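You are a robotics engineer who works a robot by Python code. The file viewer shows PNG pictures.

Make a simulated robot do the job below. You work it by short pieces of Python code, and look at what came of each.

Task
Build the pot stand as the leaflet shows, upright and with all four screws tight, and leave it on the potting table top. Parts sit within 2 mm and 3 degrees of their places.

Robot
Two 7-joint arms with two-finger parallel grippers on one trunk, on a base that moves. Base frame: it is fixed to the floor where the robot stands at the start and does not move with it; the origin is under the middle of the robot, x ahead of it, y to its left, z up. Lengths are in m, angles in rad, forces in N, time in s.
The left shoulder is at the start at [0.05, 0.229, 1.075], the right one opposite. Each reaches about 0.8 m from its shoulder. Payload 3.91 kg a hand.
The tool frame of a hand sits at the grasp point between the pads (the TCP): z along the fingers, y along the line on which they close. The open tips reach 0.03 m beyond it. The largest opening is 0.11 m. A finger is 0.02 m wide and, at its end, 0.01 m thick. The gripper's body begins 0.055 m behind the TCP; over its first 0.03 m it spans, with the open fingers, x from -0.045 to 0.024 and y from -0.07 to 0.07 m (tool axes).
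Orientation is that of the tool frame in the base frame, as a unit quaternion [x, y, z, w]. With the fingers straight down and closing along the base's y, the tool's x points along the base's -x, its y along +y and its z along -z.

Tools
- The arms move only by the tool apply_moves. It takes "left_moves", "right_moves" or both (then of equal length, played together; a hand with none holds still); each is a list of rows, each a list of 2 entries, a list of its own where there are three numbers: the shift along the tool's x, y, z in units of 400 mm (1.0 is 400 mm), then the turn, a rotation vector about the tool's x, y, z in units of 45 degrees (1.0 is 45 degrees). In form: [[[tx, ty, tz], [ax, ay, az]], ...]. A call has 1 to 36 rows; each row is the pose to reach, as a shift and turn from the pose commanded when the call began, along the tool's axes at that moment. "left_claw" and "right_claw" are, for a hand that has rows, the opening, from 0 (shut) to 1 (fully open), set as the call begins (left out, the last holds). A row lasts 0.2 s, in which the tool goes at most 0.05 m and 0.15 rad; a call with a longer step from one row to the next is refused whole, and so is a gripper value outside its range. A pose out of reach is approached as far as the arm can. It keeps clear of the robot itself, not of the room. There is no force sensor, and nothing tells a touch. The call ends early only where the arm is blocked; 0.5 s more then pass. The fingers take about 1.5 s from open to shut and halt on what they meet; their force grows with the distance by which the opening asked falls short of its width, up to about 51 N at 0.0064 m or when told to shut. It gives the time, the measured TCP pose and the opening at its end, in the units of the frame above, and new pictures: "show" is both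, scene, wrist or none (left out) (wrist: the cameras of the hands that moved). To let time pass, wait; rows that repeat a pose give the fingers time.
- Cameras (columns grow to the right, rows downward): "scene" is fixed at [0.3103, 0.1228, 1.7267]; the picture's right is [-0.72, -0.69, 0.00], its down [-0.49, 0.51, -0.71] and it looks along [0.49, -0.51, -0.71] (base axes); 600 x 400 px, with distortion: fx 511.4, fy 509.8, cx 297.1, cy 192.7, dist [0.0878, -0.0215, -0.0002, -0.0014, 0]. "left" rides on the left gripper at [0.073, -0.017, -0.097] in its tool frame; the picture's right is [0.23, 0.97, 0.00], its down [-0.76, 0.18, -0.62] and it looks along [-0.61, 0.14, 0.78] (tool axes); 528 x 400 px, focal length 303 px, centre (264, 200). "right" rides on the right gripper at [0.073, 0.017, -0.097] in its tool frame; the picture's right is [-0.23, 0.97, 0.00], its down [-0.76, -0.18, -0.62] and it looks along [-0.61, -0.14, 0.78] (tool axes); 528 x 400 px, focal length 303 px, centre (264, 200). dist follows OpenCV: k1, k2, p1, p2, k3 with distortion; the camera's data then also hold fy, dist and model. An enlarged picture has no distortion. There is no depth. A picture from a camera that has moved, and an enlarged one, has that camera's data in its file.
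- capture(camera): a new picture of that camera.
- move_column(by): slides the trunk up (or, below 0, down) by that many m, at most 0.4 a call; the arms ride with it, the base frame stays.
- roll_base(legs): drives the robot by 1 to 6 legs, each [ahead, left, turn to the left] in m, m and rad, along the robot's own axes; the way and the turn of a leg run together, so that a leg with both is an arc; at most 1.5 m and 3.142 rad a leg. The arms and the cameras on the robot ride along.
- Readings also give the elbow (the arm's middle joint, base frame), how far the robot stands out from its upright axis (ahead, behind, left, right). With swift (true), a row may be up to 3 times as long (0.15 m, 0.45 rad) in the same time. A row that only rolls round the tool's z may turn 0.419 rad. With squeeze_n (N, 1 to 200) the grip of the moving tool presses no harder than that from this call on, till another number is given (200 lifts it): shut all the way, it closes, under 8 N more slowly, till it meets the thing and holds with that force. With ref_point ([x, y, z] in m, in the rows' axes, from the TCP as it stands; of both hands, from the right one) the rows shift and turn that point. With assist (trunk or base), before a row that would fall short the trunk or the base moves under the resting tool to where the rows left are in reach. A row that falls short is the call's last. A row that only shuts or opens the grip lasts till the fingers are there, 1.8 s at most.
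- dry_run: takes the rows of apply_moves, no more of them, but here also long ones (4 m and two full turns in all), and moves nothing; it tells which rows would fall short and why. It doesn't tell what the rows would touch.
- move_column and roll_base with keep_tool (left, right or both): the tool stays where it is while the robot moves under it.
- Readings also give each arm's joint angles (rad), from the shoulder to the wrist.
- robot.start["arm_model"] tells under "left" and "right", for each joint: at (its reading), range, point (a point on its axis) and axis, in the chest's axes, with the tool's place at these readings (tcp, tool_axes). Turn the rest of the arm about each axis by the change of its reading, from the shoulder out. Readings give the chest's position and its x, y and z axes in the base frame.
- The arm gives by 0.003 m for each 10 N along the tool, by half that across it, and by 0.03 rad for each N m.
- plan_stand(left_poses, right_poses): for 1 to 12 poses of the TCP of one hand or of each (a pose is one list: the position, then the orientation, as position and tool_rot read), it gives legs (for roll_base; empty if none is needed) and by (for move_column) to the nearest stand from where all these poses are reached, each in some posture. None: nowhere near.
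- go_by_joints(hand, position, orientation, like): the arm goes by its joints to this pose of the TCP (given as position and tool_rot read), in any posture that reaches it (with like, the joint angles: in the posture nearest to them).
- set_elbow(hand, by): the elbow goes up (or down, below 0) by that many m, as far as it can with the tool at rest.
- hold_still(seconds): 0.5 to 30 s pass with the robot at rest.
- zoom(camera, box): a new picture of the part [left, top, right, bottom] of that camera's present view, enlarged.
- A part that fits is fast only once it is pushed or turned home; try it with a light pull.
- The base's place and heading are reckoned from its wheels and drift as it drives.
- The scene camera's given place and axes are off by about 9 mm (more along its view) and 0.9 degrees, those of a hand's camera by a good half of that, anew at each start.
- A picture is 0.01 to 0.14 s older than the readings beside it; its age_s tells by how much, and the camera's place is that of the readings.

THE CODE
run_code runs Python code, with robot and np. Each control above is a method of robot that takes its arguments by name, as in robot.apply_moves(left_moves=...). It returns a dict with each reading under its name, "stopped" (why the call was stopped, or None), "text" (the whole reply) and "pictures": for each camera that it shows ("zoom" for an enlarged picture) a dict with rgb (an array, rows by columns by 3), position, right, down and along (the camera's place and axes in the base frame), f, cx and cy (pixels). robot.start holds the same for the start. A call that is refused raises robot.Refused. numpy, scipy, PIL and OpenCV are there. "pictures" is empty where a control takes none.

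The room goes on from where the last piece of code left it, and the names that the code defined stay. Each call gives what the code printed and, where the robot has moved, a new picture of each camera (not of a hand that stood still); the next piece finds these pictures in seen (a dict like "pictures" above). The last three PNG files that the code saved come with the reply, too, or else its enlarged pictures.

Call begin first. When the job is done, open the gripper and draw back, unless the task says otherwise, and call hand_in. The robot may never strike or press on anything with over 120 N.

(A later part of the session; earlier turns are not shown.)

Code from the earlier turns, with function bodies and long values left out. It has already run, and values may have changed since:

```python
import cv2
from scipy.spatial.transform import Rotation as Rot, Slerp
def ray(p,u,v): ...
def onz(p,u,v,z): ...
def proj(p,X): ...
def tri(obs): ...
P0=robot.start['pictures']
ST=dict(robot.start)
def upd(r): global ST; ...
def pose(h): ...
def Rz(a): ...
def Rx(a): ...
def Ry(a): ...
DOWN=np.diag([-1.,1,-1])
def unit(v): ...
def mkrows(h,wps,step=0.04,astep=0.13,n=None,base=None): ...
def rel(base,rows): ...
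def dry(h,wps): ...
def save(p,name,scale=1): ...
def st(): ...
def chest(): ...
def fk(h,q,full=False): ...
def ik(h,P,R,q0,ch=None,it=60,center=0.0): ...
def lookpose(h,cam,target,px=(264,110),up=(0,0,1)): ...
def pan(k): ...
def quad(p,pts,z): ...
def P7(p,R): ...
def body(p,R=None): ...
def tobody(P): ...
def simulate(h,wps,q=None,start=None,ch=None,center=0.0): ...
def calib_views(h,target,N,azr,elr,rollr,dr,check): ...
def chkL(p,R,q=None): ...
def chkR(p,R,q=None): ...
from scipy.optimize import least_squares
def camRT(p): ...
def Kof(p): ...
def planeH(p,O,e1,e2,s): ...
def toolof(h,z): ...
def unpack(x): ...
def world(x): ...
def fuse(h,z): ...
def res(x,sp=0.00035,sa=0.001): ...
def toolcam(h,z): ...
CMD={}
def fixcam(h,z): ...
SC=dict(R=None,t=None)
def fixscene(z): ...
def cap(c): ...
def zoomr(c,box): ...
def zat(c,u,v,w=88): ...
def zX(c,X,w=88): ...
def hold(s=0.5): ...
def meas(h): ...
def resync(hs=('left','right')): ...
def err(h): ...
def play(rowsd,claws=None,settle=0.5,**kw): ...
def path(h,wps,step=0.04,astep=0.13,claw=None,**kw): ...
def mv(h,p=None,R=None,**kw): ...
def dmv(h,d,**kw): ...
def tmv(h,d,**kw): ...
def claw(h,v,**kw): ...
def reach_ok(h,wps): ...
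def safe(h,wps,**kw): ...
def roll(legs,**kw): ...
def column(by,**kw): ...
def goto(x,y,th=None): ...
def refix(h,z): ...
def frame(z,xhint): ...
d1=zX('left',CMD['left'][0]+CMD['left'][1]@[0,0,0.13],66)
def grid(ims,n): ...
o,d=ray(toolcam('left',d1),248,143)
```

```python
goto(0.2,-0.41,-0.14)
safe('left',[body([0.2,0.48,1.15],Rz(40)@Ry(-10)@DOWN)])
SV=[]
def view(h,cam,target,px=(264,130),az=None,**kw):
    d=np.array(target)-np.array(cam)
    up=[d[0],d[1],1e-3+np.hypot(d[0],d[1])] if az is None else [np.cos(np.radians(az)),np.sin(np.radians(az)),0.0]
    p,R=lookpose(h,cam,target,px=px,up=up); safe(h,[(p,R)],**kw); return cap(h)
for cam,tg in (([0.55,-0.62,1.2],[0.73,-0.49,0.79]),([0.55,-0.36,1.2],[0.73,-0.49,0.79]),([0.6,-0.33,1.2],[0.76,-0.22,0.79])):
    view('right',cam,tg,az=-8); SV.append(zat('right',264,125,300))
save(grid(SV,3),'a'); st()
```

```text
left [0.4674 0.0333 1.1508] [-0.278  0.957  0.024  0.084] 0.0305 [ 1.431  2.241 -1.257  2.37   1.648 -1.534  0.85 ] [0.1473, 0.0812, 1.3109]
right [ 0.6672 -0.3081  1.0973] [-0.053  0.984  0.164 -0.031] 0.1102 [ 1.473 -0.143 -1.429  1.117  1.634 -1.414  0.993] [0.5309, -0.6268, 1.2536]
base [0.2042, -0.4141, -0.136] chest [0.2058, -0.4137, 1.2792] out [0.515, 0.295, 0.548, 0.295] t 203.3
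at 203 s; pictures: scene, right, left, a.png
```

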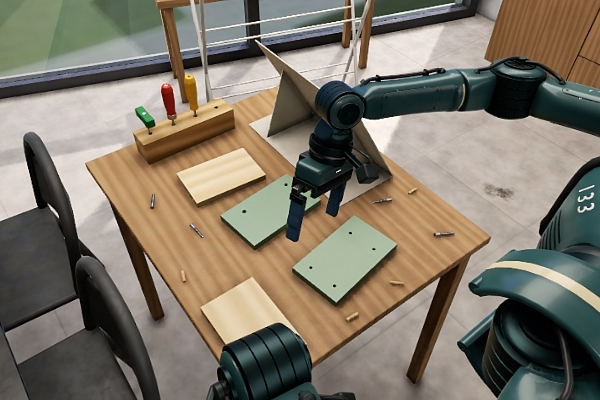

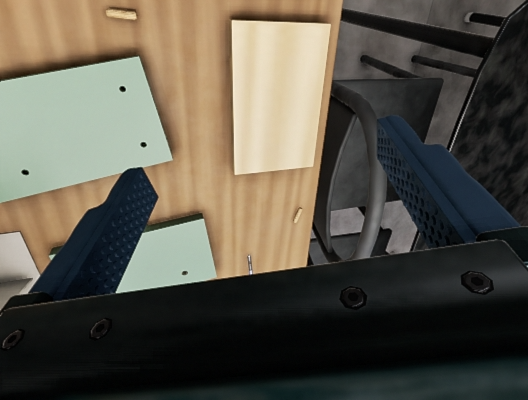

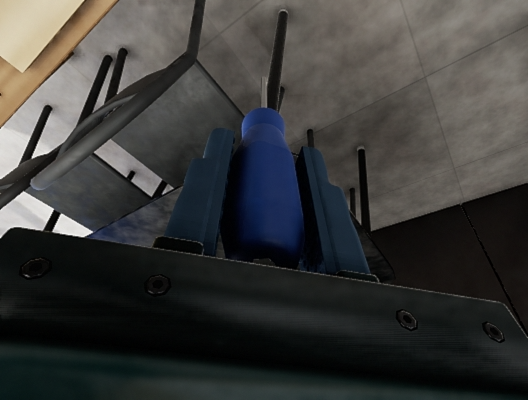

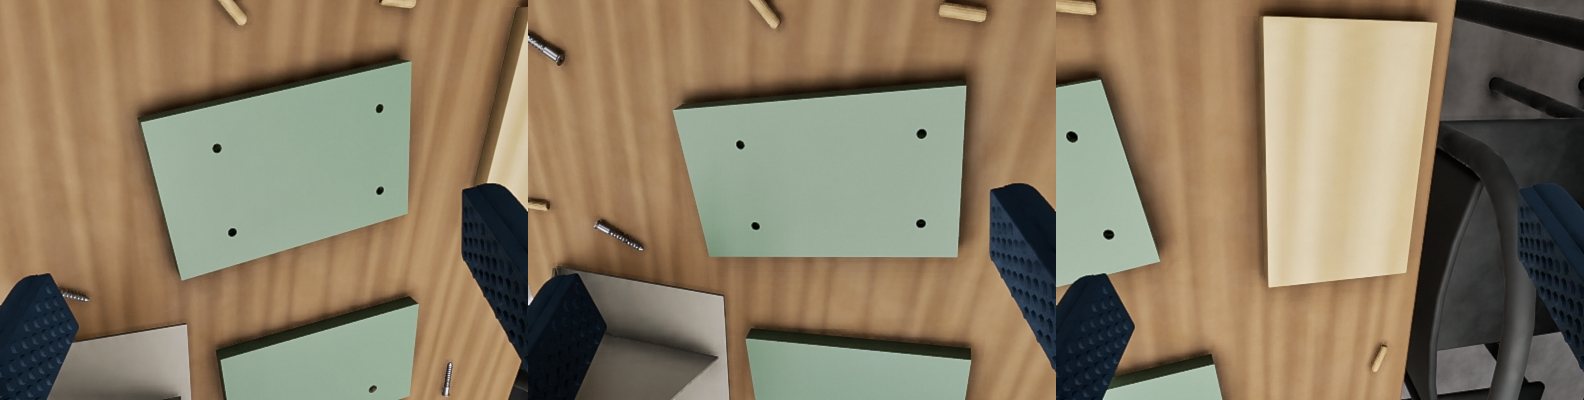

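```python
from scipy import ndimage as ndi
def blob(p,u,v,r=9):
    g=p['rgb'].astype(float).mean(2); u0,v0=int(round(u)),int(round(v)); w=g[v0-r:v0+r+1,u0-r:u0+r+1]
    bg=np.median(np.r_[w[0],w[-1],w[:,0],w[:,-1]]); m=np.clip((bg-w)/(0.55*bg),0,1); m[m<0.25]=0
    yy,xx=np.mgrid[-r:r+1,-r:r+1]; return u0+(m*xx).sum()/m.sum(),v0+(m*yy).sum()/m.sum(),m.sum()
def edgepts(p,A,B,win=6,n=24,minstr=6,t0=0.06,t1=0.94):
    im=p.get('_f')
    if im is None: im=p['_f']=cv2.GaussianBlur(p['rgb'].astype(np.float32),(0,0),0.8)
    ts=np.linspace(t0,t1,n); X=A+(B-A)*ts[:,None]
    if np.any((X-p['position'])@p['along']<0.02): return []
    uv=proj(p,X); d=unit(uv[-1]-uv[0]); nn=np.array([-d[1],d[0]]); s=np.arange(-win-1,win+1.01,0.25); out=[]
    H,W=im.shape[:2]
    for t,c in zip(ts,uv):
        if not(win+3<c[0]<W-win-4 and win+3<c[1]<H-win-4): continue
        pr=0
        for k in(-1.5,0,1.5):
            q=c+k*d+s[:,None]*nn; pr=pr+np.stack([ndi.map_coordinates(im[:,:,ch],[q[:,1],q[:,0]],order=1) for ch in range(3)],1)/3
        g=np.linalg.norm(pr[8:]-pr[:-8],axis=1)/2; ss=s[4:-4]; i=np.argmax(g*(1-0.3*(ss/win)**2))
        if g[i]<minstr or i==0 or i==len(g)-1: continue
        lo,hi=max(0,i-5),min(len(g),i+6); w=np.clip(g[lo:hi]-0.6*g[i],0,None)
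        out.append((t,c+nn*(w@ss[lo:hi])/w.sum(),nn))
    return out
def fitedges(model,x0,views,wins=(10,5,2.5),prior=None,verbose=True,**kw):
    # model(x,k)-> list of segments seen in view k
    x=np.array(x0,float)
    for win in wins:
        E=[]
        for k,p in enumerate(views):
            for j,(A,B) in enumerate(model(x,k)):
                e=edgepts(p,np.array(A),np.array(B),win,**kw)
                if e: E.append((k,j,np.array([a[0] for a in e]),np.array([a[1] for a in e]),e[0][2]))
        def f(x):
            M=[model(x,k) for k in range(len(views))]; o=[]
            for k,j,t,q,nn in E:
                A,B=map(np.array,M[k][j]); o.append((proj(views[k],A+(B-A)*t[:,None])-q)@nn)
            if prior is not None: o.append((x-np.array(x0))/np.array(prior))
            return np.concatenate(o)
        s=least_squares(f,x,loss='cauchy',f_scale=max(0.5,win/5),x_scale=0.001); x=s.x
    if verbose: print('fit n',len(s.fun),'med',round(float(np.median(np.abs(s.fun))),2),'inl',round(float(np.mean(np.abs(s.fun)<1)),2))
    return x
def draw(p,segs=(),pts=(),col=(255,0,0),scale=1):
    im=np.ascontiguousarray(p['rgb']).copy()
    if scale!=1: im=cv2.resize(im,None,fx=scale,fy=scale,interpolation=cv2.INTER_CUBIC)
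    f=lambda X:tuple(np.round(((proj(p,X)+0.5)*scale-0.5)*16).astype(int).tolist())
    for A,B in segs:
        if min((np.array(A)-p['position'])@p['along'],(np.array(B)-p['position'])@p['along'])>0.02: cv2.line(im,f(A),f(B),col,1,cv2.LINE_AA,4)
    for X in pts: cv2.circle(im,f(X),2*16,col,1,cv2.LINE_AA,4)
    return im
def rect(cx,cy,z,yaw,L,W):
    R=Rz(np.degrees(yaw)); c=[np.array([cx,cy,z])+R@[a*L/2,b*W/2,0] for a,b in((-1,-1),(1,-1),(1,1),(-1,1))]
    return [(c[i],c[(i+1)%4]) for i in range(4)]
hp=[[(217,148),(232,232),(379,108),(380,191)],[(212,145),(227,226),(393,134),(393,223)]]
HA=[]
for j in range(4):
    b=[blob(SV[k],*hp[k][j]) for k in range(2)]; X,e=tri([(SV[k],b[k][0],b[k][1]) for k in range(2)]); HA.append(X)
    dia=[np.sqrt(b[k][2]*4/np.pi/abs(ray(SV[k],*b[k][:2])[1][2])*(ray(SV[k],*b[k][:2])[1]@SV[k]['along']))*((X-SV[k]['position'])@SV[k]['along'])/SV[k]['f'] for k in range(2)]
    print(X,e,np.array(dia)*1000)
cs=np.array([onz(SV[1],u,v,HA[0][2]) for u,v in[(146,110),(438,85),(430,257),(182,257)]]); print(cs)
c=cs.mean(0); d=cs[1]-cs[0]
xA=fitedges(lambda x,k:rect(*x),[c[0],c[1],c[2],np.arctan2(d[1],d[0]),np.linalg.norm(d),np.linalg.norm(cs[2]-cs[1])],SV); print(xA,np.degrees(xA[3]))
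print([Rz(-np.degrees(xA[3]))@(X-xA[:3])*1000 for X in HA])
cs=np.array([onz(SV[2],u,v,xA[2]) for u,v in[(207,16),(213,287),(350,273),(381,23)]]); c=cs.mean(0); d=cs[1]-cs[0]
xS2=fitedges(lambda x,k:rect(x[0],x[1],xA[2],*x[2:]),[c[0],c[1],np.arctan2(d[1],d[0]),np.linalg.norm(d),np.linalg.norm(cs[2]-cs[1])],SV[2:]); print(xS2)
save(grid([draw(p,rect(*xA)+rect(xS2[0],xS2[1],xA[2],*xS2[2:])) for p in SV],3),'a')
```

```text
[ 0.6675 -0.522   0.799 ] [9.178663884868877e-05, 9.178663884881839e-05] [7.1402 7.1717]
[ 0.7372 -0.5217  0.7989] [0.00012046224739381367, 0.00012046224739380045] [7.8228 7.8016]
[ 0.6669 -0.3826  0.7989] [2.928711284960781e-05, 2.9287112849231183e-05] [7.0232 7.152 ]
[ 0.7367 -0.3823  0.7987] [3.858612310192052e-07, 3.8586123087370035e-07] [7.7461 7.7762]
[[ 0.6384 -0.5715  0.799 ]
 [ 0.6368 -0.3537  0.799 ]
 [ 0.7666 -0.3524  0.799 ]
 [ 0.7684 -0.5717  0.799 ]]
fit n 224 med 0.1 inl 0.89
[ 0.7021 -0.4631  0.7988  1.5756  0.2195  0.1297] 90.27751397717753
[array([-58.7832,  34.8825,   0.1967]), array([-58.8246, -34.8122,   0.1572]), array([80.6712, 34.7935,  0.0948]), array([ 80.5903, -34.9437,  -0.0621])]
fit n 96 med 0.05 inl 1.0
[ 0.7251 -0.1941 -0.167   0.1983  0.1289]
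at 203 s; pictures: a.png
```

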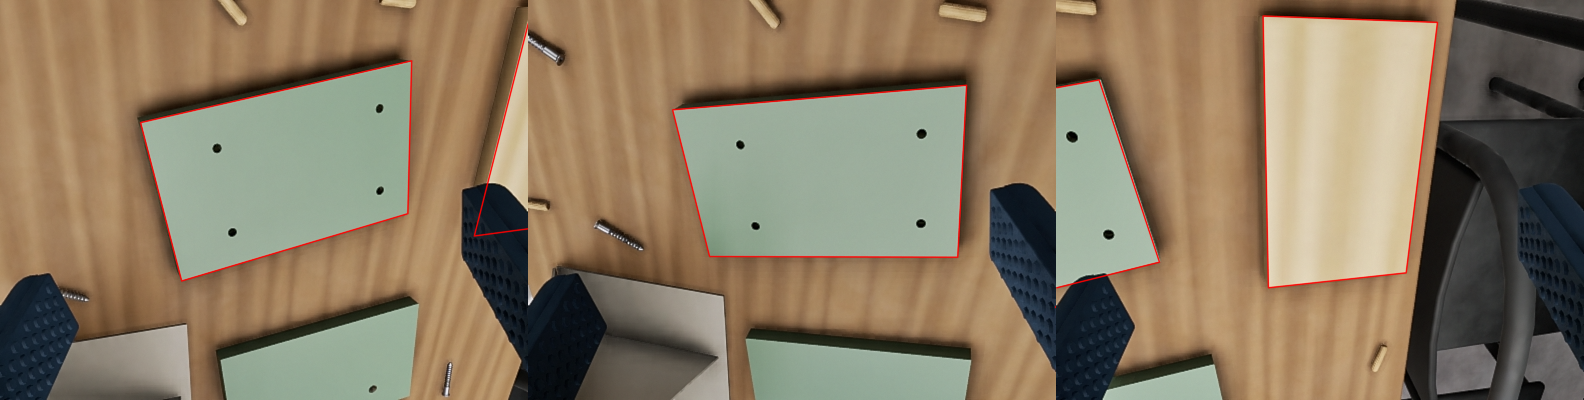

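```python
TV=[]
for cam,tg in (([0.42,-0.33,1.02],[0.62,-0.18,0.79]),([0.40,-0.55,1.15],[0.58,-0.72,0.78])):
    view('right',cam,tg,az=None); TV.append(cap('right'))
    if len(TV)==1: e1z=zX('right',[0.627,-0.178,0.789],176); e2z=zX('right',[0.64,-0.37,0.789],132)
save(grid([TV[0],TV[1],e1z,e2z],2),'a'); st()
```

```text
left [0.4675 0.0333 1.1508] [-0.278  0.957  0.024  0.084] 0.0305 [ 1.431  2.243 -1.267  2.372  1.641 -1.525  0.852] [0.1481, 0.0819, 1.3117]
right [ 0.463  -0.6107  1.0621] [ 0.261  0.963 -0.033  0.064] 0.1102 [ 1.499  0.826 -1.642  2.505  1.333 -1.63   2.072] [0.4136, -0.8899, 1.263]
base [0.2042, -0.4141, -0.136] chest [0.2048, -0.4143, 1.2819] out [0.337, 0.295, 0.547, 0.504] t 208.9
at 209 s; pictures: scene, right, a.png
```

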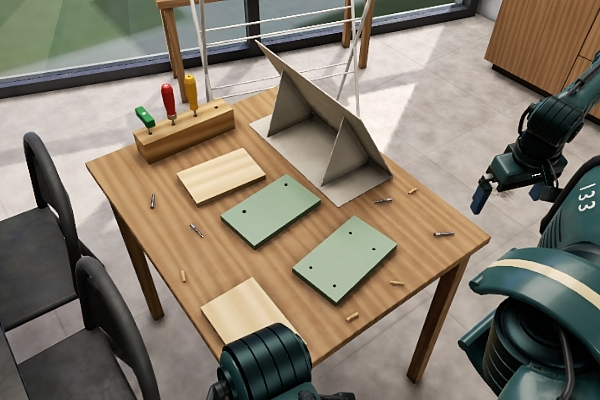

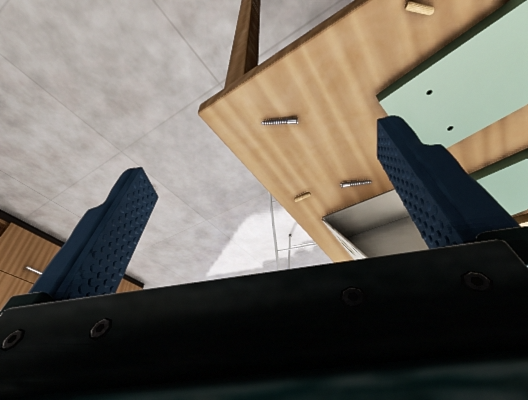

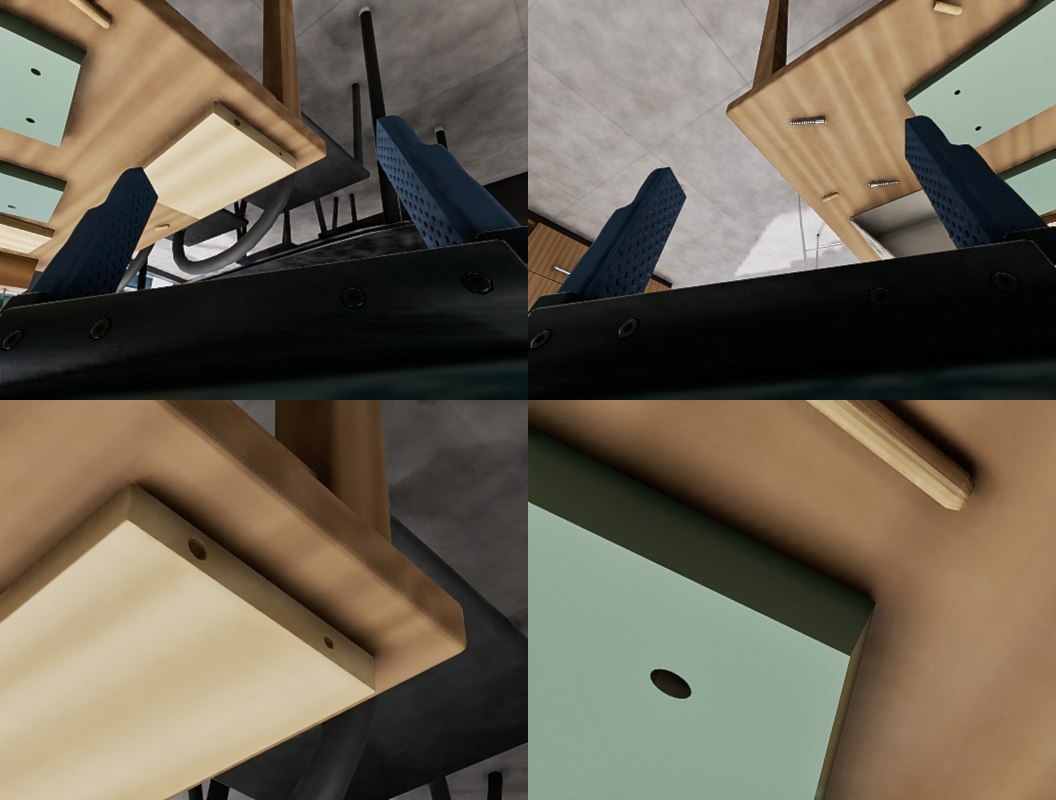

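```python
def vertz(p,u,v,X):
    o,d=ray(p,u,v); t=((X[:2]-o[:2])@d[:2])/(d[:2]@d[:2]); return (o+d*t)[2]
X,e=tri([(e2z,322,256),(SV[0],411,62),(SV[1],438,85),(SV[2],45,80)]); print('A corner',X,e,vertz(e2z,348,204,X))
X,e=tri([(e1z,127,120),(SV[2],207,16)]); print('S corner',X,e,vertz(e1z,131,83,X))
X,e=tri([(e1z,375,291),(SV[2],381,23)]); print('S corner',X,e,vertz(e1z,375,256,X))
cNL=onz(e1z,465,247,0.78); cNR=onz(TV[1],199,112,0.78); print(cNL,cNR,np.linalg.norm(cNL-cNR),np.degrees(np.arctan2(*(cNL-cNR)[1::-1])))
sz=[zoomr('scene',b) for b in ([280,200,430,310],[70,130,220,230],[400,160,550,260])]
save(grid(sz,3),'a')
```

```text
A corner [ 0.6377 -0.3528  0.7962] [0.0005262955927032362, 0.0009829919549250638, 0.000886242874391269, 0.000373448068638322] 0.7779268756494637
S corner [ 0.617  -0.2401  0.7958] [0.00018179232778164244, 0.0001817923277815432] 0.7788119812891326
S corner [ 0.6391 -0.1117  0.7946] [0.00016979903055149546, 0.0001697990305516607] 0.7765068931930839
[ 0.6082 -0.0888  0.78  ] [ 0.4969 -0.7581  0.78  ] 0.6785118398572784 80.56444474529265
at 209 s; pictures: a.png
```

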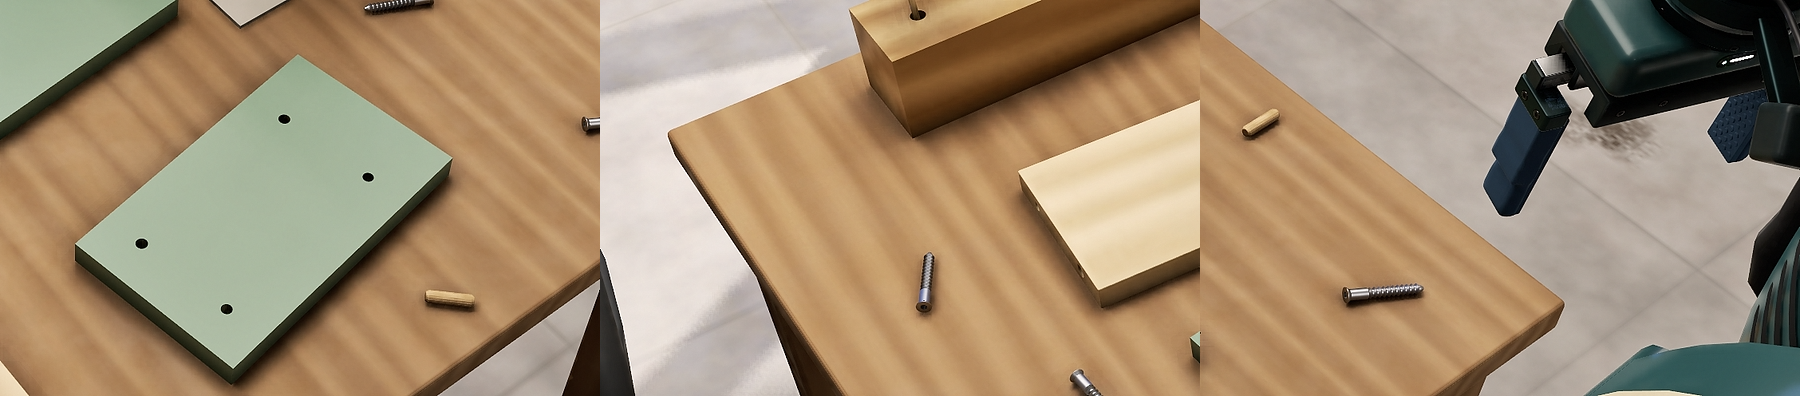

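```python
ZT=0.7778; ZB=ZT+0.018
HAf=[onz(SV[1],*blob(SV[1],*hp[1][j])[:2],0.798) for j in range(4)]
for X in HAf: X[2]=ZB
cNL=onz(e1z,465,247,ZT); cNR=onz(TV[1],199,112,ZT)
S0=dict(P0['scene']); R0s,t0s=camRT(S0)
corr=[(sz[0],*blob(sz[0],368,177)[:2],HAf[0]),(sz[0],*blob(sz[0],284,119)[:2],HAf[1]),(sz[0],*blob(sz[0],226,309)[:2],HAf[2]),(sz[0],*blob(sz[0],141,243)[:2],HAf[3]),(sz[2],363,302,cNR),
      (S0,201.5,308,np.array([xS2[0],xS2[1],ZB])+Rz(np.degrees(xS2[2]))@[0.1,0.065,0]),(S0,252,277,np.array([xS2[0],xS2[1],ZB])+Rz(np.degrees(xS2[2]))@[0.1,-0.065,0]),(S0,254,380,np.array([0.6391,-0.1117,ZB]))]
def withpose(p,R,t): q=dict(p); q.update(position=t,right=R[:,0],down=R[:,1],along=R[:,2]); return q
def scpose(x):
    R=Rot.from_rotvec(x[:3]).as_matrix()@R0s; return R,t0s+x[3:6]
def f(x):
    R,t=scpose(x); o=[(proj(withpose(p,R,t),X)-[u,v])/p['f']*1.2/0.001 for p,u,v,X in corr]
    # table is a rectangle: far corners
    c=[onz(withpose(S0,R,t),275,87,ZT),onz(withpose(sz[1],R,t),69,132,ZT)]; ey=unit(cNL-cNR)
    o.append([(c[0]-cNR)@ey/0.002,(c[1]-cNL)@ey/0.002])
    return np.r_[np.concatenate(o),x[:2]/0.01,x[2]/0.05,x[3:5]/0.05,x[5]/0.008]
s=least_squares(f,np.zeros(6)); print(s.x,np.round(s.fun,1))
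SC['R'],SC['t']=scpose(s.x); S=withpose(S0,SC['R'],SC['t'])
for n,(u,v) in dict(sc1=(382,201),sc2=(443,234),sc3=(196,230),sc4=(153,201),d1=(412,191),d2=(397,283),d3=(352,317),d4=(184,276)).items(): print(n,onz(S,u,v,ZT+0.004))
for n,pts in dict(gB=[(220,216),(286,174),(321,198),(254,244)],s1=[(177,174),(243,148),(266,173),(197,201)]).items(): print(n,*quad(S,pts,ZB))
print('far corners',onz(S,275,87,ZT),onz(S,86,163,ZT),'stand',[onz(S,u,v,ZT) for u,v in [(250,124),(337,207),(392,177)]])
```

```text
[-0.0218 -0.0389 -0.0088 -0.0662  0.0448 -0.0193] [-0.5  0.3 -0.6  3.3  1.4 -2.2  1.4  0.9 -2.1 -0.6  0.6 -0.4  3.6  1.1 -3.2 -1.   3.8 -4.8 -2.2 -3.9 -0.2 -1.3  0.9 -2.4]
sc1 [ 0.759  -0.6814  0.7818]
sc2 [ 0.5812 -0.6867  0.7818]
sc3 [ 1.0345 -0.2858  0.7818]
sc4 [ 1.2001 -0.2754  0.7818]
d1 [ 0.7239 -0.7665  0.7818]
d2 [ 0.5762 -0.489   0.7818]
d3 [ 0.5936 -0.3518  0.7818]
d4 [ 0.9407 -0.1781  0.7818]
gB [[ 1.0166 -0.3497  0.7958]
 [ 1.0085 -0.5781  0.7958]
 [ 0.874  -0.5708  0.7958]
 [ 0.8851 -0.3434  0.7958]] [0.2286, 0.1346, 0.2277, 0.1317]
s1 [[ 1.228  -0.3759  0.7958]
 [ 1.1821 -0.5769  0.7958]
 [ 1.0519 -0.5439  0.7958]
 [ 1.1025 -0.3452  0.7958]] [0.2061, 0.1343, 0.2051, 0.1293]
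far corners [ 1.3749 -0.8984  0.7778] [ 1.4749 -0.2421  0.7778] stand [array([ 1.2761, -0.6896,  0.7778]), array([ 0.8332, -0.5879,  0.7778]), array([ 0.7987, -0.7816,  0.7778])]
at 209 s; pictures: none, as the robot has not moved
```

```python
def f(x):
    R,t=scpose(x); o=[(proj(withpose(p,R,t),X)-[u,v])/p['f']*1.2/0.001 for p,u,v,X in corr]
    c=onz(withpose(sz[1],R,t),69,132,ZT); ey=unit(cNL-cNR); Sx=withpose(S0,R,t)
    o.append([(c-cNL)@ey/0.004,(onz(Sx,275,87,ZT)-c)@np.cross(ey,[0,0,1])/0.004])
    o.append((np.array(quad(Sx,[(220,216),(286,174),(321,198),(254,244)],ZB)[1])-[.22,.13,.22,.13])*0)
    for pts,L in(([(220,216),(286,174),(321,198),(254,244)],.22),([(177,174),(243,148),(266,173),(197,201)],.2)):
        X=np.array([onz(Sx,u,v,ZB) for u,v in pts]); o.append((np.linalg.norm(X-np.roll(X,-1,0),axis=1)-[L,.13,L,.13])/0.002)
    return np.r_[np.concatenate(o),x[:2]/0.01,x[2]/0.05,x[3:5]/0.05,x[5]/0.008]
s=least_squares(f,np.zeros(6)); print(s.x,np.round(s.fun,1))
SC['R'],SC['t']=scpose(s.x); S=withpose(S0,SC['R'],SC['t'])
PARTS={n:onz(S,u,v,ZT+0.004) for n,(u,v) in dict(sc1=(382,201),sc2=(443,234),sc3=(196,230),sc4=(153,201),d1=(412,191),d2=(397,283),d3=(352,317),d4=(184,276)).items()}
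print(PARTS)
for n,pts in dict(gB=[(220,216),(286,174),(321,198),(254,244)],s1=[(177,174),(243,148),(266,173),(197,201)]).items(): print(n,*quad(S,pts,ZB))
print('far',onz(S,86,163,ZT),'stand',[onz(S,u,v,ZT) for u,v in [(250,124),(337,207),(392,177)]])
```

```text
[-0.0045 -0.0139 -0.0059 -0.0448  0.0271  0.0006] [-0.2 -0.6 -0.1  1.1  1.1 -1.7  1.3  0.1 -1.2 -1.2  0.2 -0.7  3.3 -0.  -3.8  2.3 -1.  -0.2  0.   0.   0.  -0.   1.9  0.3  2.  -0.9  1.  -0.8  0.9
 -3.1 -0.5 -1.4 -0.1 -0.9  0.5  0.1]
{'sc1': array([ 0.7558, -0.675 ,  0.7818]), 'sc2': array([ 0.5809, -0.6846,  0.7818]), 'sc3': array([ 1.028 , -0.2815,  0.7818]), 'sc4': array([ 1.1885, -0.2689,  0.7818]), 'd1': array([ 0.7209, -0.7589,  0.7818]), 'd2': array([ 0.5765, -0.4899,  0.7818]), 'd3': array([ 0.5942, -0.3536,  0.7818]), 'd4': array([ 0.9376, -0.1765,  0.7818])}
gB [[ 1.0102 -0.3448  0.7958]
 [ 0.9998 -0.5684  0.7958]
 [ 0.8693 -0.5643  0.7958]
 [ 0.882  -0.3407  0.7958]] [0.2238, 0.1306, 0.2239, 0.1282]
s1 [[ 1.214  -0.367   0.7958]
 [ 1.1672 -0.5634  0.7958]
 [ 1.0422 -0.5342  0.7958]
 [ 1.0935 -0.339   0.7958]] [0.2019, 0.1283, 0.2018, 0.1238]
far [ 1.4522 -0.2326  0.7778] stand [array([ 1.2553, -0.6702,  0.7778]), array([ 0.8289, -0.5817,  0.7778]), array([ 0.7939, -0.7716,  0.7778])]
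at 209 s; pictures: none, as the robot has not moved
```

```python
TF=dict(o=cNR.copy(),yaw=np.degrees(np.arctan2(*(cNL-cNR)[1::-1]))-90); TF['o'][2]=ZT
def T(a,b,z=0.): return TF['o']+Rz(TF['yaw'])@np.array([a,b,z])
def toT(X): return Rz(-TF['yaw'])@(np.array(X)-TF['o'])
def TR(yaw=0,tilt=0,rollz=0): return Rz(TF['yaw']+yaw)@Ry(-tilt)@DOWN@Rz(rollz)
SC['Rt']=Rz(-TF['yaw'])@SC['R']; SC['tt']=toT(SC['t'])
def setTF(o,yaw):
    TF['o']=np.array(o,float); TF['yaw']=yaw; SC['R']=Rz(yaw)@SC['Rt']; SC['t']=T(*SC['tt'])
PT={n:toT(X) for n,X in PARTS.items()}; print(TF,PT)
def gotoT(a,b,hd=None):
    X=T(a,b); return goto(X[0],X[1],None if hd is None else np.radians(TF['yaw']+hd))
safe('right',[body([0.3,-0.45,1.05],Rz(-30)@DOWN)])
safe('left',[body([0.28,0.36,1.15],Rz(20)@Ry(-10)@DOWN)])
gotoT(-0.33,0.42,90); gotoT(-0.25,0.45); st(); print(toT(ST['chest position']))
```

```text
{'o': array([ 0.4975, -0.7594,  0.7778]), 'yaw': np.float64(-9.48660813295858)} {'sc1': array([0.2409, 0.1258, 0.004 ]), 'sc2': array([0.0699, 0.0875, 0.004 ]), 'sc3': array([0.4445, 0.5588, 0.004 ]), 'sc4': array([0.6007, 0.5977, 0.004 ]), 'd1': array([0.2203, 0.0373, 0.004 ]), 'd2': array([0.0335, 0.2788, 0.004 ]), 'd3': array([0.0285, 0.4161, 0.004 ]), 'd4': array([0.338 , 0.6475, 0.004 ])}
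Traceback (most recent call last):
  File "code46", line 12, in <module>
    safe('right',[body([0.3,-0.45,1.05],Rz(-30)@DOWN)])
    ~~~~^^^^^^^^^^^^^^^^^^^^^^^^^^^^^^^^^^^^^^^^^^^^^^^
  File "code29", line 62, in safe
    if not ok: raise RuntimeError(t)
               ^^^^^^^^^^^^^^^^^^^^^
RuntimeError: right hand would fall short: row 1 (row 1: joint 4 at its end (1 is at the shoulder); short by 0.268 m and 0.175 rad; another posture of the arm reaches the last pose; with assist the robot looks for a place from which the rows are in reach)
at 209 s; pictures: scene
```

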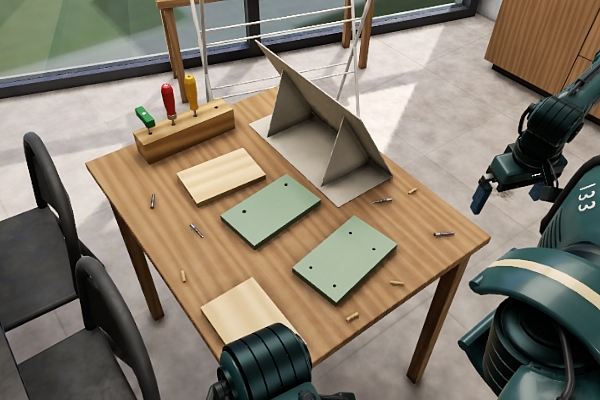

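```python
safe('right',[body([0.42,-0.25,1.05],DOWN),body([0.33,-0.5,1.05],Rz(-30)@DOWN)])
safe('left',[body([0.3,0.4,1.15],Rz(20)@Ry(-10)@DOWN)])
gotoT(-0.36,0.40,90); gotoT(-0.26,0.45); st(); print(toT(ST['chest position']))
```

```text
left [-0.0099  0.103   1.148 ] [ 0.749 -0.657 -0.064 -0.057] 0.0305 [ 1.333  1.778 -1.133  2.337  1.611 -1.581  0.922] [-0.2054, -0.1511, 1.3001]
right [ 0.8734 -0.0642  1.0498] [-0.401  0.916  0.    -0.001] 0.1102 [ 1.457  1.688 -1.599  1.888  1.539 -1.433  0.728] [0.8488, -0.3595, 1.2819]
base [0.3155, -0.2766, 1.349] chest [0.3143, -0.2748, 1.2798] out [0.377, 0.295, 0.601, 0.591] t 224.0
[-0.2606  0.4478  0.502 ]
at 224 s; pictures: scene, right, left
```

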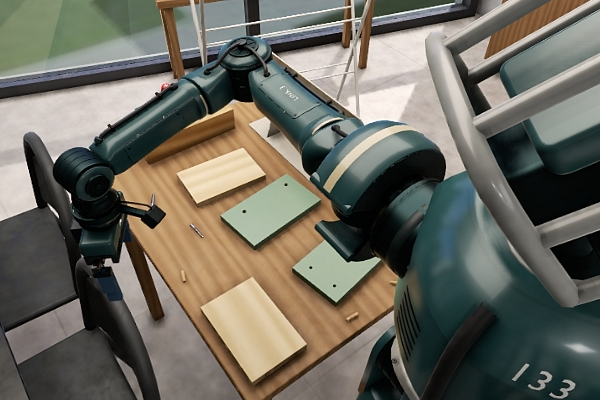

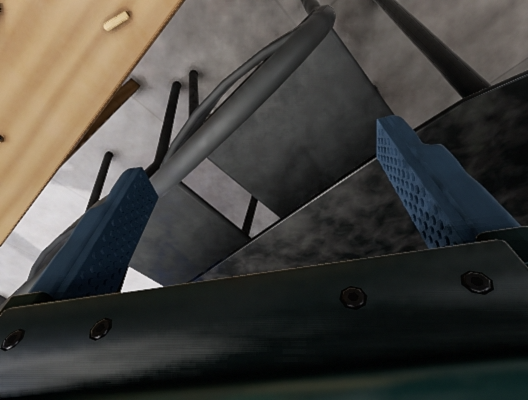

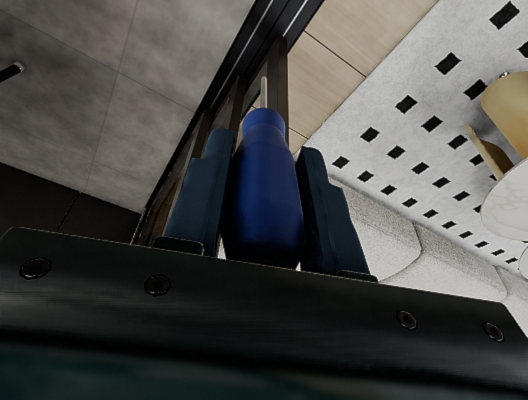

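```python
cl=cap('left'); print('post',onz(cl,283,35,0),onz(cl,240,75,0))
safe('right',[(T(0.42,0.58,0.30),TR(0,10))])
column(-0.15); st()
f1=zX('right',T(0.53,0.56,0),264); f0=cap('right'); save(f1,'a',1.5)
```

```text
post [-0.1547  0.4278  0.    ] [-0.0488  0.638   0.    ]
left [-0.009   0.1034  1.    ] [ 0.749 -0.657 -0.064 -0.057] 0.0305 [ 1.319  1.78  -1.126  2.339  1.609 -1.573  0.922] [-0.2076, -0.1515, 1.1495]
right [ 1.0078 -0.2574  0.93  ] [ 0.083  0.993 -0.009  0.088] 0.1102 [ 1.466  2.129 -1.576  1.724  1.452 -1.396  1.129] [0.7852, -0.4799, 1.144]
base [0.3155, -0.2766, 1.349] chest [0.3146, -0.2758, 1.1325] out [0.335, 0.295, 0.601, 0.707] t 229.3
at 229 s; pictures: scene, right, left, a.png
```

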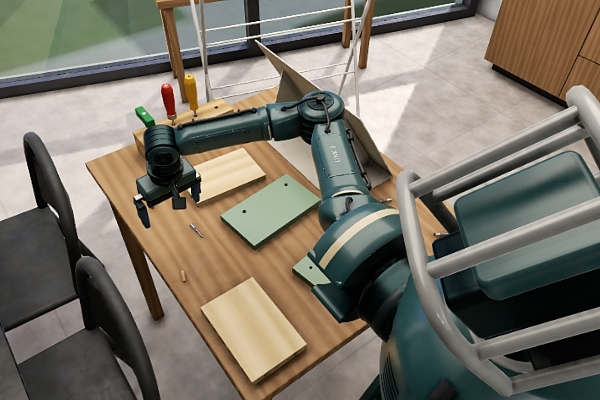

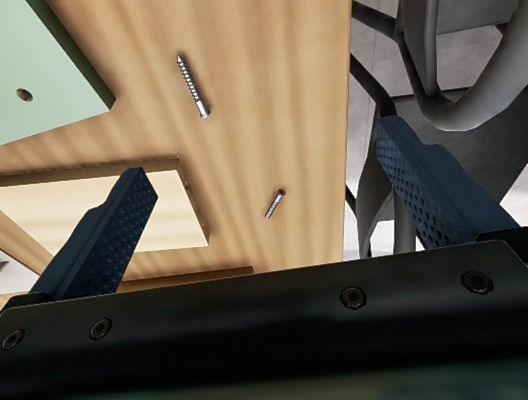

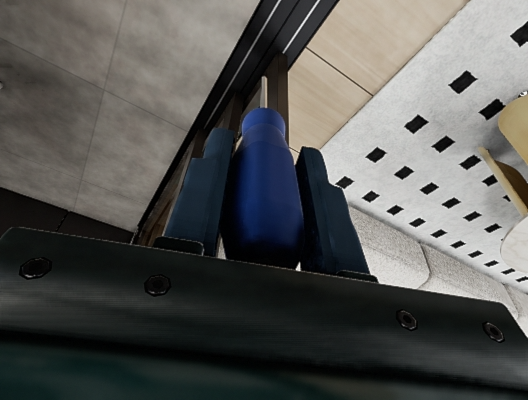

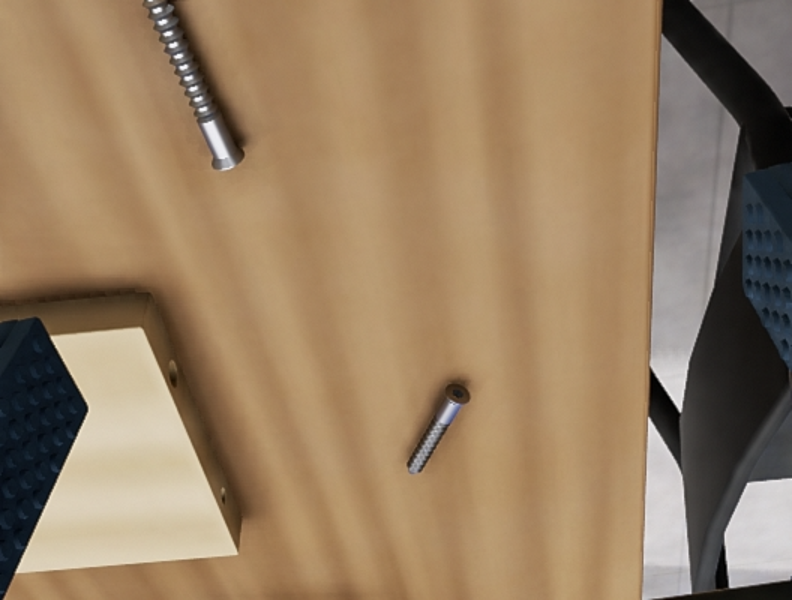

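```python
def mvx(h,p,R=None,n=1,**kw):
    # move, then take out the tracking error
    R=CMD[h][1] if R is None else R; p=np.array(p,float)
    safe(h,[(p,R)],**kw)
    for i in range(n):
        pm,Rm=meas(h); pc,Rc=CMD[h]
        path(h,[(pc+(p-pm),R@Rm.T@Rc)])
def touch(h,d,maxd,step=0.001,thr=0.0012,verbose=True):
    d=unit(d); e0=(CMD[h][0]-meas(h)[0])@d; s=0; log=[]
    while s<maxd-1e-9:
        dmv(h,d*step); s+=step; e=(CMD[h][0]-meas(h)[0])@d-e0; log.append(round(e*1000,1))
        if e>thr: break
    if verbose: print('touch',log,'at',meas(h)[0])
    return e,e>thr
def lowtip(R): return max(-(R@np.array([x,y,0.030]))[2] for x in(-0.01,0.01) for y in (-0.005,0.005))
def pickpose(P,az,tilt,clear=0.0006,xoff=None):
    # P: point on the part's axis that is to lie in the middle of the pads' contact line
    R=Rz(az)@Ry(-tilt)@DOWN; z=ZT+clear+lowtip(R)
    xo=0 if xoff is None else xoff
    # TCP such that tool point (xo,0,zt) is P
    zt=(P[2]-z-(R[2,0]*xo))/R[2,2]
    p=np.array(P)-R@np.array([xo,0,zt]); return p,R
hd=onz(f1,304.7,262.7,ZT+0.005); tp=onz(f1,275.5,314,ZT+0.003); print(hd,tp,np.linalg.norm(hd-tp),toT(hd))
hd3=onz(f1,151,110,ZT+0.005); tp3=onz(f0,179,56,ZT+0.003); print(hd3,tp3,np.linalg.norm(hd3-tp3))
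az=np.degrees(np.arctan2(*(tp-hd)[1::-1])); print(az)
for tilt in(10,15,20,25,30):
    p,R=pickpose(hd+unit(tp-hd)*0.02,az,tilt,xoff=0.003); print(tilt,reach_ok('right',[(p+[0,0,0.05],R),(p,R)])[1][:120],simulate('right',[(p+[0,0,0.05],R),(p,R)])[0])
```

```text
[ 1.1591 -0.2893  0.7828] [ 1.1968 -0.3215  0.7808] 0.0497113629665568 [0.575  0.5727 0.005 ]
[ 1.0422 -0.3176  0.7828] [ 0.9918 -0.3098  0.7808] 0.051088647438208394
-40.500324787762324
10 every row is in reach [ 0.872   1.316  -2.1167  0.131   2.6629 -1.1528  0.7701]
15 every row is in reach [ 1.2435  1.4692 -2.2079  0.5005  2.2166 -0.9812  1.008 ]
20 every row is in reach [ 1.3374  1.5405 -2.1562  0.6754  1.8926 -0.9349  1.2141]
25 every row is in reach [ 1.3481  1.5789 -2.1063  0.7963  1.6596 -0.9189  1.3922]
30 every row is in reach [ 1.3337  1.5973 -2.0739  0.8879  1.4738 -0.9182  1.5538]
at 229 s; pictures: scene
```

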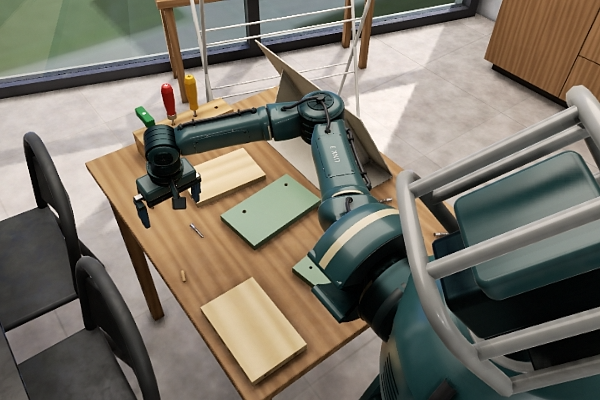

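```python
eA,eB=onz(f0,351,3,ZT),onz(f0,343,258,ZT); yaw=np.degrees(np.arctan2(*(eB-eA)[1::-1])); print('edge yaw',yaw,toT(eA),toT(eB))
mid=(hd3+tp3)/2; o=mid-Rz(yaw)@PT['sc3']; o[2]=ZT; setTF(o,yaw); print(TF,toT((hd+tp)/2),toT(eA),toT(ST['chest position']))
P=hd+unit(tp-hd)*0.02; p,R=pickpose(P,az,15,xoff=0.002)
safe('right',[(p+[0,0,0.06],R)],claw=0.25); mvx('right',p+[0,0,0.02],R)
g=zX('right',P,132); print(err('right'))
save(draw(g,[(hd,tp)],[g['T'][0]+g['T'][1]@[x,y,0.03]-[0,0,0.02] for x in(-.01,.01) for y in(-.0137,.0137)]),'a')
```

```text
edge yaw -11.963317751524318 [0.4086 0.6507 0.    ] [0.7438 0.6362 0.    ]
{'o': array([ 0.4663, -0.7682,  0.7778]), 'yaw': np.float64(-11.963317751524318)} [0.6002 0.6003 0.004 ] [0.4087 0.6829 0.    ] [-0.2505  0.4503  0.3547]
(array([ 0.0236,  1.1119, -1.2378]), array([ 4.8594,  0.0344, -0.2349]))
at 234 s; pictures: scene, right, a.png
```

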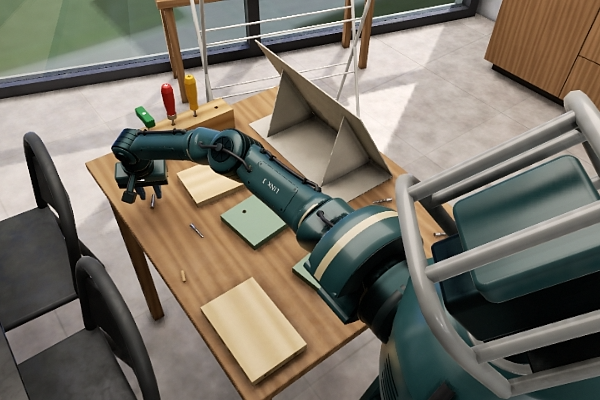

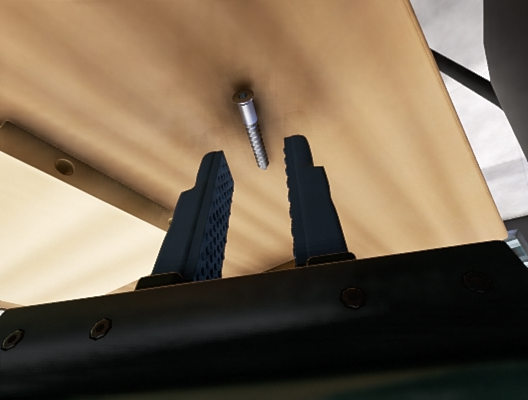

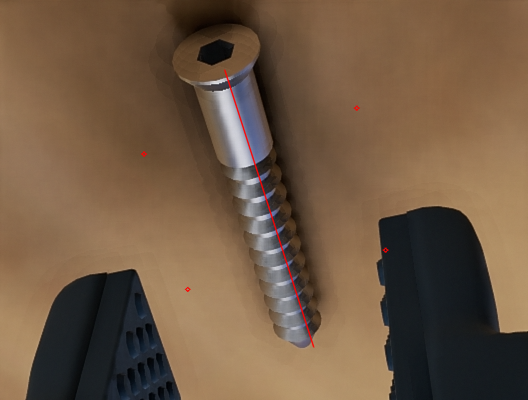

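```python
print(tri([(f1,304.7,262.7),(g,216,53)]))
dmv('right',[0,0,-0.016],step=0.01)
e,ok=touch('right',[0,0,-1],0.009,thr=0.001)
pm,Rm=meas('right'); print('tip z',pm[2]-lowtip(Rm))
if ok:
    dmv('right',[0,0,e+0.0006]); print(claw('right',0,squeeze_n=25)); dmv('right',[0,0,0.05],step=0.015); print(ST['right_grip_width'])
save(zat('right',260,150,132),'a')
```

```text
(array([ 1.157 , -0.2882,  0.7842]), [0.0007763482170292068, 0.0007763482170293292])
touch [np.float64(-0.6), np.float64(0.0), np.float64(1.0), np.float64(2.2)] at [ 1.1709 -0.2998  0.8111]
tip z 0.7795665986067241
0.0053
0.0053
at 244 s; pictures: scene, right, a.png
```

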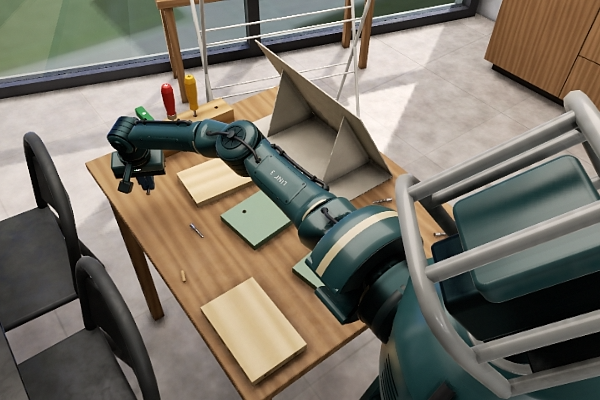

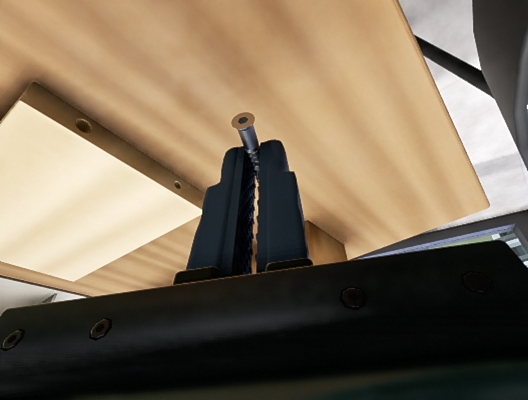

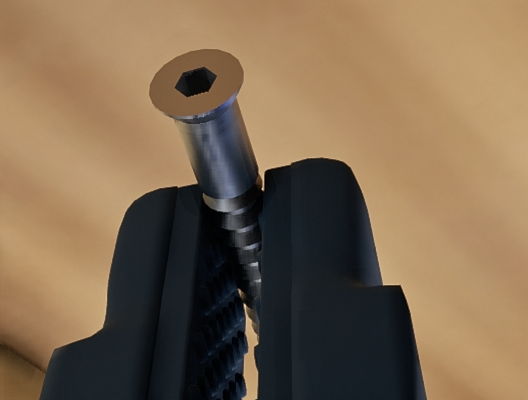

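```python
ZT=0.779; ZB=ZT+0.018; TF['o'][2]=ZT; setTF(TF['o'],TF['yaw'])
def touch(h,d,maxd,step=0.001,thr=0.0012,verbose=True):
    d=unit(d); e0=(CMD[h][0]-meas(h)[0])@d; s=0; log=[]
    while s<maxd-1e-9:
        dmv(h,d*step); s+=step; e=(CMD[h][0]-meas(h)[0])@d-e0; log.append(round(float(e*1000),1))
        if e>thr: break
    if verbose: print('touch',log,'at',meas(h)[0])
    return e,e>thr
def place_small(h,a,b,yaw,tilt,via=(),openv=0.2):
    p,R=pickpose(T(a,b,0.004),TF['yaw']+yaw,tilt,xoff=0.002)
    safe(h,list(via)+[(p+[0,0,0.08],R)]); mvx(h,p+[0,0,0.005],R,step=0.025)
    e,ok=touch(h,[0,0,-1],0.01,thr=0.0008)
    dmv(h,[0,0,max(e,0)+0.0002]); claw(h,0.11); claw(h,openv); dmv(h,[0,0,0.06],step=0.02)
for yaw in(0,-30,-60):
    p,R=pickpose(T(0.15,0.10,0.004),TF['yaw']+yaw,15)
    w=[(T(0.35,0.5,0.13),TR(-20,15)),(T(0.2,0.3,0.13),TR(yaw,15)),(p+[0,0,0.08],R),(p,R)]
    print(yaw,reach_ok('right',w)[1][:200])
```

```text
0 every row is in reach
-30 every row is in reach
-60 every row is in reach
at 244 s; pictures: scene
```

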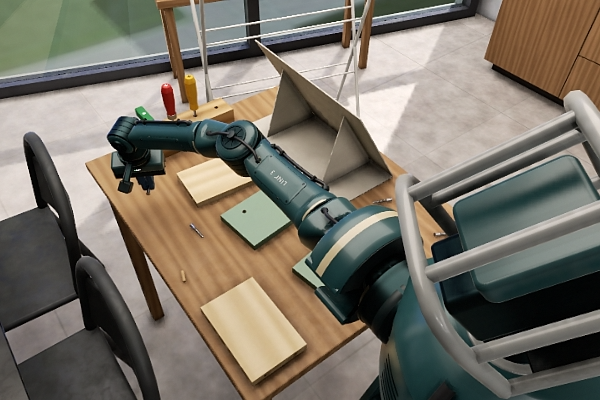

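```python
column(0.1)
safe('right',[(T(0.35,0.5,0.18),TR(-20,15))]); print(toT(ST['right_elbow']))
safe('right',[(T(0.22,0.3,0.15),TR(-10,15))]); print(toT(ST['right_elbow']))
place_small('right',0.15,0.10,0,15); st()
```

```text
[0.1879 0.2721 0.4999]
  off right [-0.7512  2.8541 -3.1   ]
[0.1557 0.3137 0.6297]
Traceback (most recent call last):
  File "code53", line 5, in <module>
    place_small('right',0.15,0.10,0,15); st()
    ~~~~~~~~~~~^^^^^^^^^^^^^^^^^^^^^^^^
  File "code52", line 12, in place_small
    safe(h,list(via)+[(p+[0,0,0.08],R)]); mvx(h,p+[0,0,0.005],R,step=0.025)
    ~~~~^^^^^^^^^^^^^^^^^^^^^^^^^^^^^^^^
  File "code29", line 62, in safe
    if not ok: raise RuntimeError(t)
               ^^^^^^^^^^^^^^^^^^^^^
RuntimeError: right hand would fall short: row 1 (row 1: joint 2, 3, 7 at its end (1 is at the shoulder); short by 0.218 m and 0.175 rad; another posture of the arm reaches the last pose; with assist the robot looks for a place from which the rows are in reach)
at 252 s; pictures: scene, right, left
```

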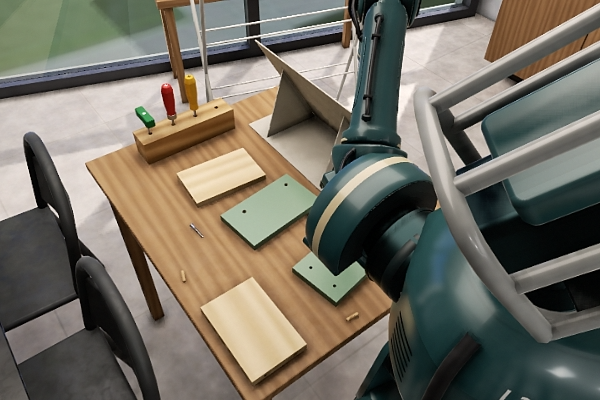

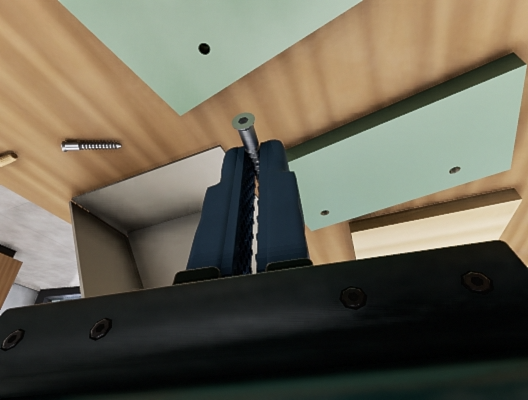

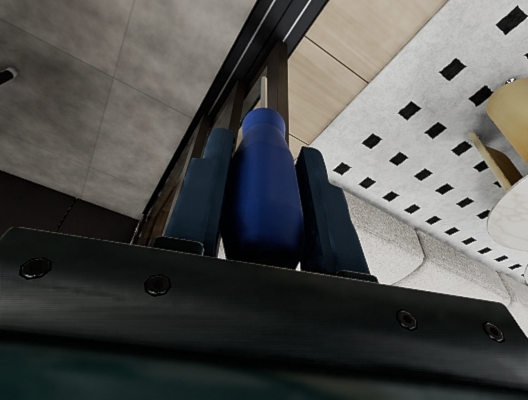

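```python
safe('right',[(T(0.38,0.5,0.18),TR(-20,15))]); st()
for bb,yw in((0.14,-70),(0.14,-50),(0.10,-70)):
    p,R=pickpose(T(0.17,bb,0.004),TF['yaw']+yw,15)
    w=[(T(0.36,0.38,0.16),TR(-40,15)),(T(0.2,0.22,0.14),TR(yw,15)),(p+[0,0,0.08],R),(p,R)]
    print(yw,reach_ok('right',w)[1][:200],simulate('right',w,start=CMD['right'],center=0.1))
```

```text
left [-0.0113  0.1033  1.0988] [ 0.749 -0.657 -0.064 -0.057] 0.0305 [ 1.306  1.782 -1.108  2.337  1.614 -1.574  0.922] [-0.2057, -0.1493, 1.2478]
right [ 0.941  -0.3576  0.9578] [ 0.274  0.953 -0.033  0.125] 0.0053 [-0.298  2.325 -1.414  1.993  0.812  0.098  2.808] [0.7924, -0.2704, 1.4187]
base [0.3155, -0.2766, 1.349] chest [0.3146, -0.2745, 1.2293] out [0.335, 0.295, 0.601, 0.661] t 254.0
-70 every row is in reach (array([ 1.2   ,  2.5656, -2.5656,  1.9264,  0.3591, -0.2595,  2.8613]), np.float64(0.24554864773695673), np.float64(0.0))
-50 every row is in reach (array([ 1.1892,  2.5656, -2.5656,  1.976 , -0.1972, -0.2572,  3.002 ]), np.float64(0.2829183645312985), np.float64(0.0))
-70 every row is in reach (array([ 1.2165,  2.5656, -2.5656,  1.8502,  0.4728, -0.1802,  2.6786]), np.float64(0.2817596019979723), np.float64(0.0))
at 254 s; pictures: scene, right
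```

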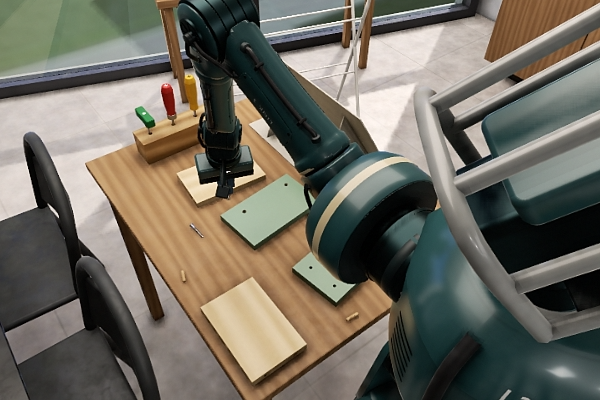

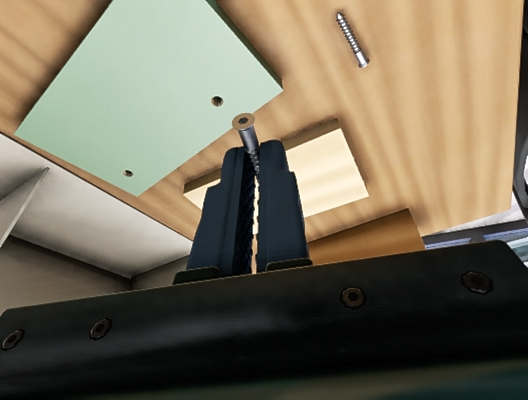

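```python
safe('right',[(T(0.36,0.38,0.16),TR(-40,15))]); print(toT(ST['right_elbow']))
safe('right',[(T(0.2,0.22,0.14),TR(-50,15))]); print(toT(ST['right_elbow']))
place_small('right',0.15,0.14,-50,15); st()
```

```text
[0.2334 0.4786 0.622 ]
[0.2874 0.4924 0.4695]
touch [0.7, 0.6, 1.2] at [ 0.6408 -0.656   0.8123]
left [-0.0112  0.1034  1.0987] [ 0.749 -0.657 -0.064 -0.057] 0.0305 [ 1.306  1.782 -1.11   2.337  1.613 -1.573  0.922] [-0.2076, -0.1518, 1.2501]
right [ 0.6422 -0.6579  0.871 ] [ 0.51   0.85  -0.07   0.113] 0.0215 [-0.668  1.286 -2.026  1.909  2.217  1.208  1.709] [0.8202, -0.4099, 1.1526]
base [0.3155, -0.2766, 1.349] chest [0.3147, -0.2744, 1.2297] out [0.335, 0.344, 0.601, 0.587] t 272.8
at 273 s; pictures: scene, right
```

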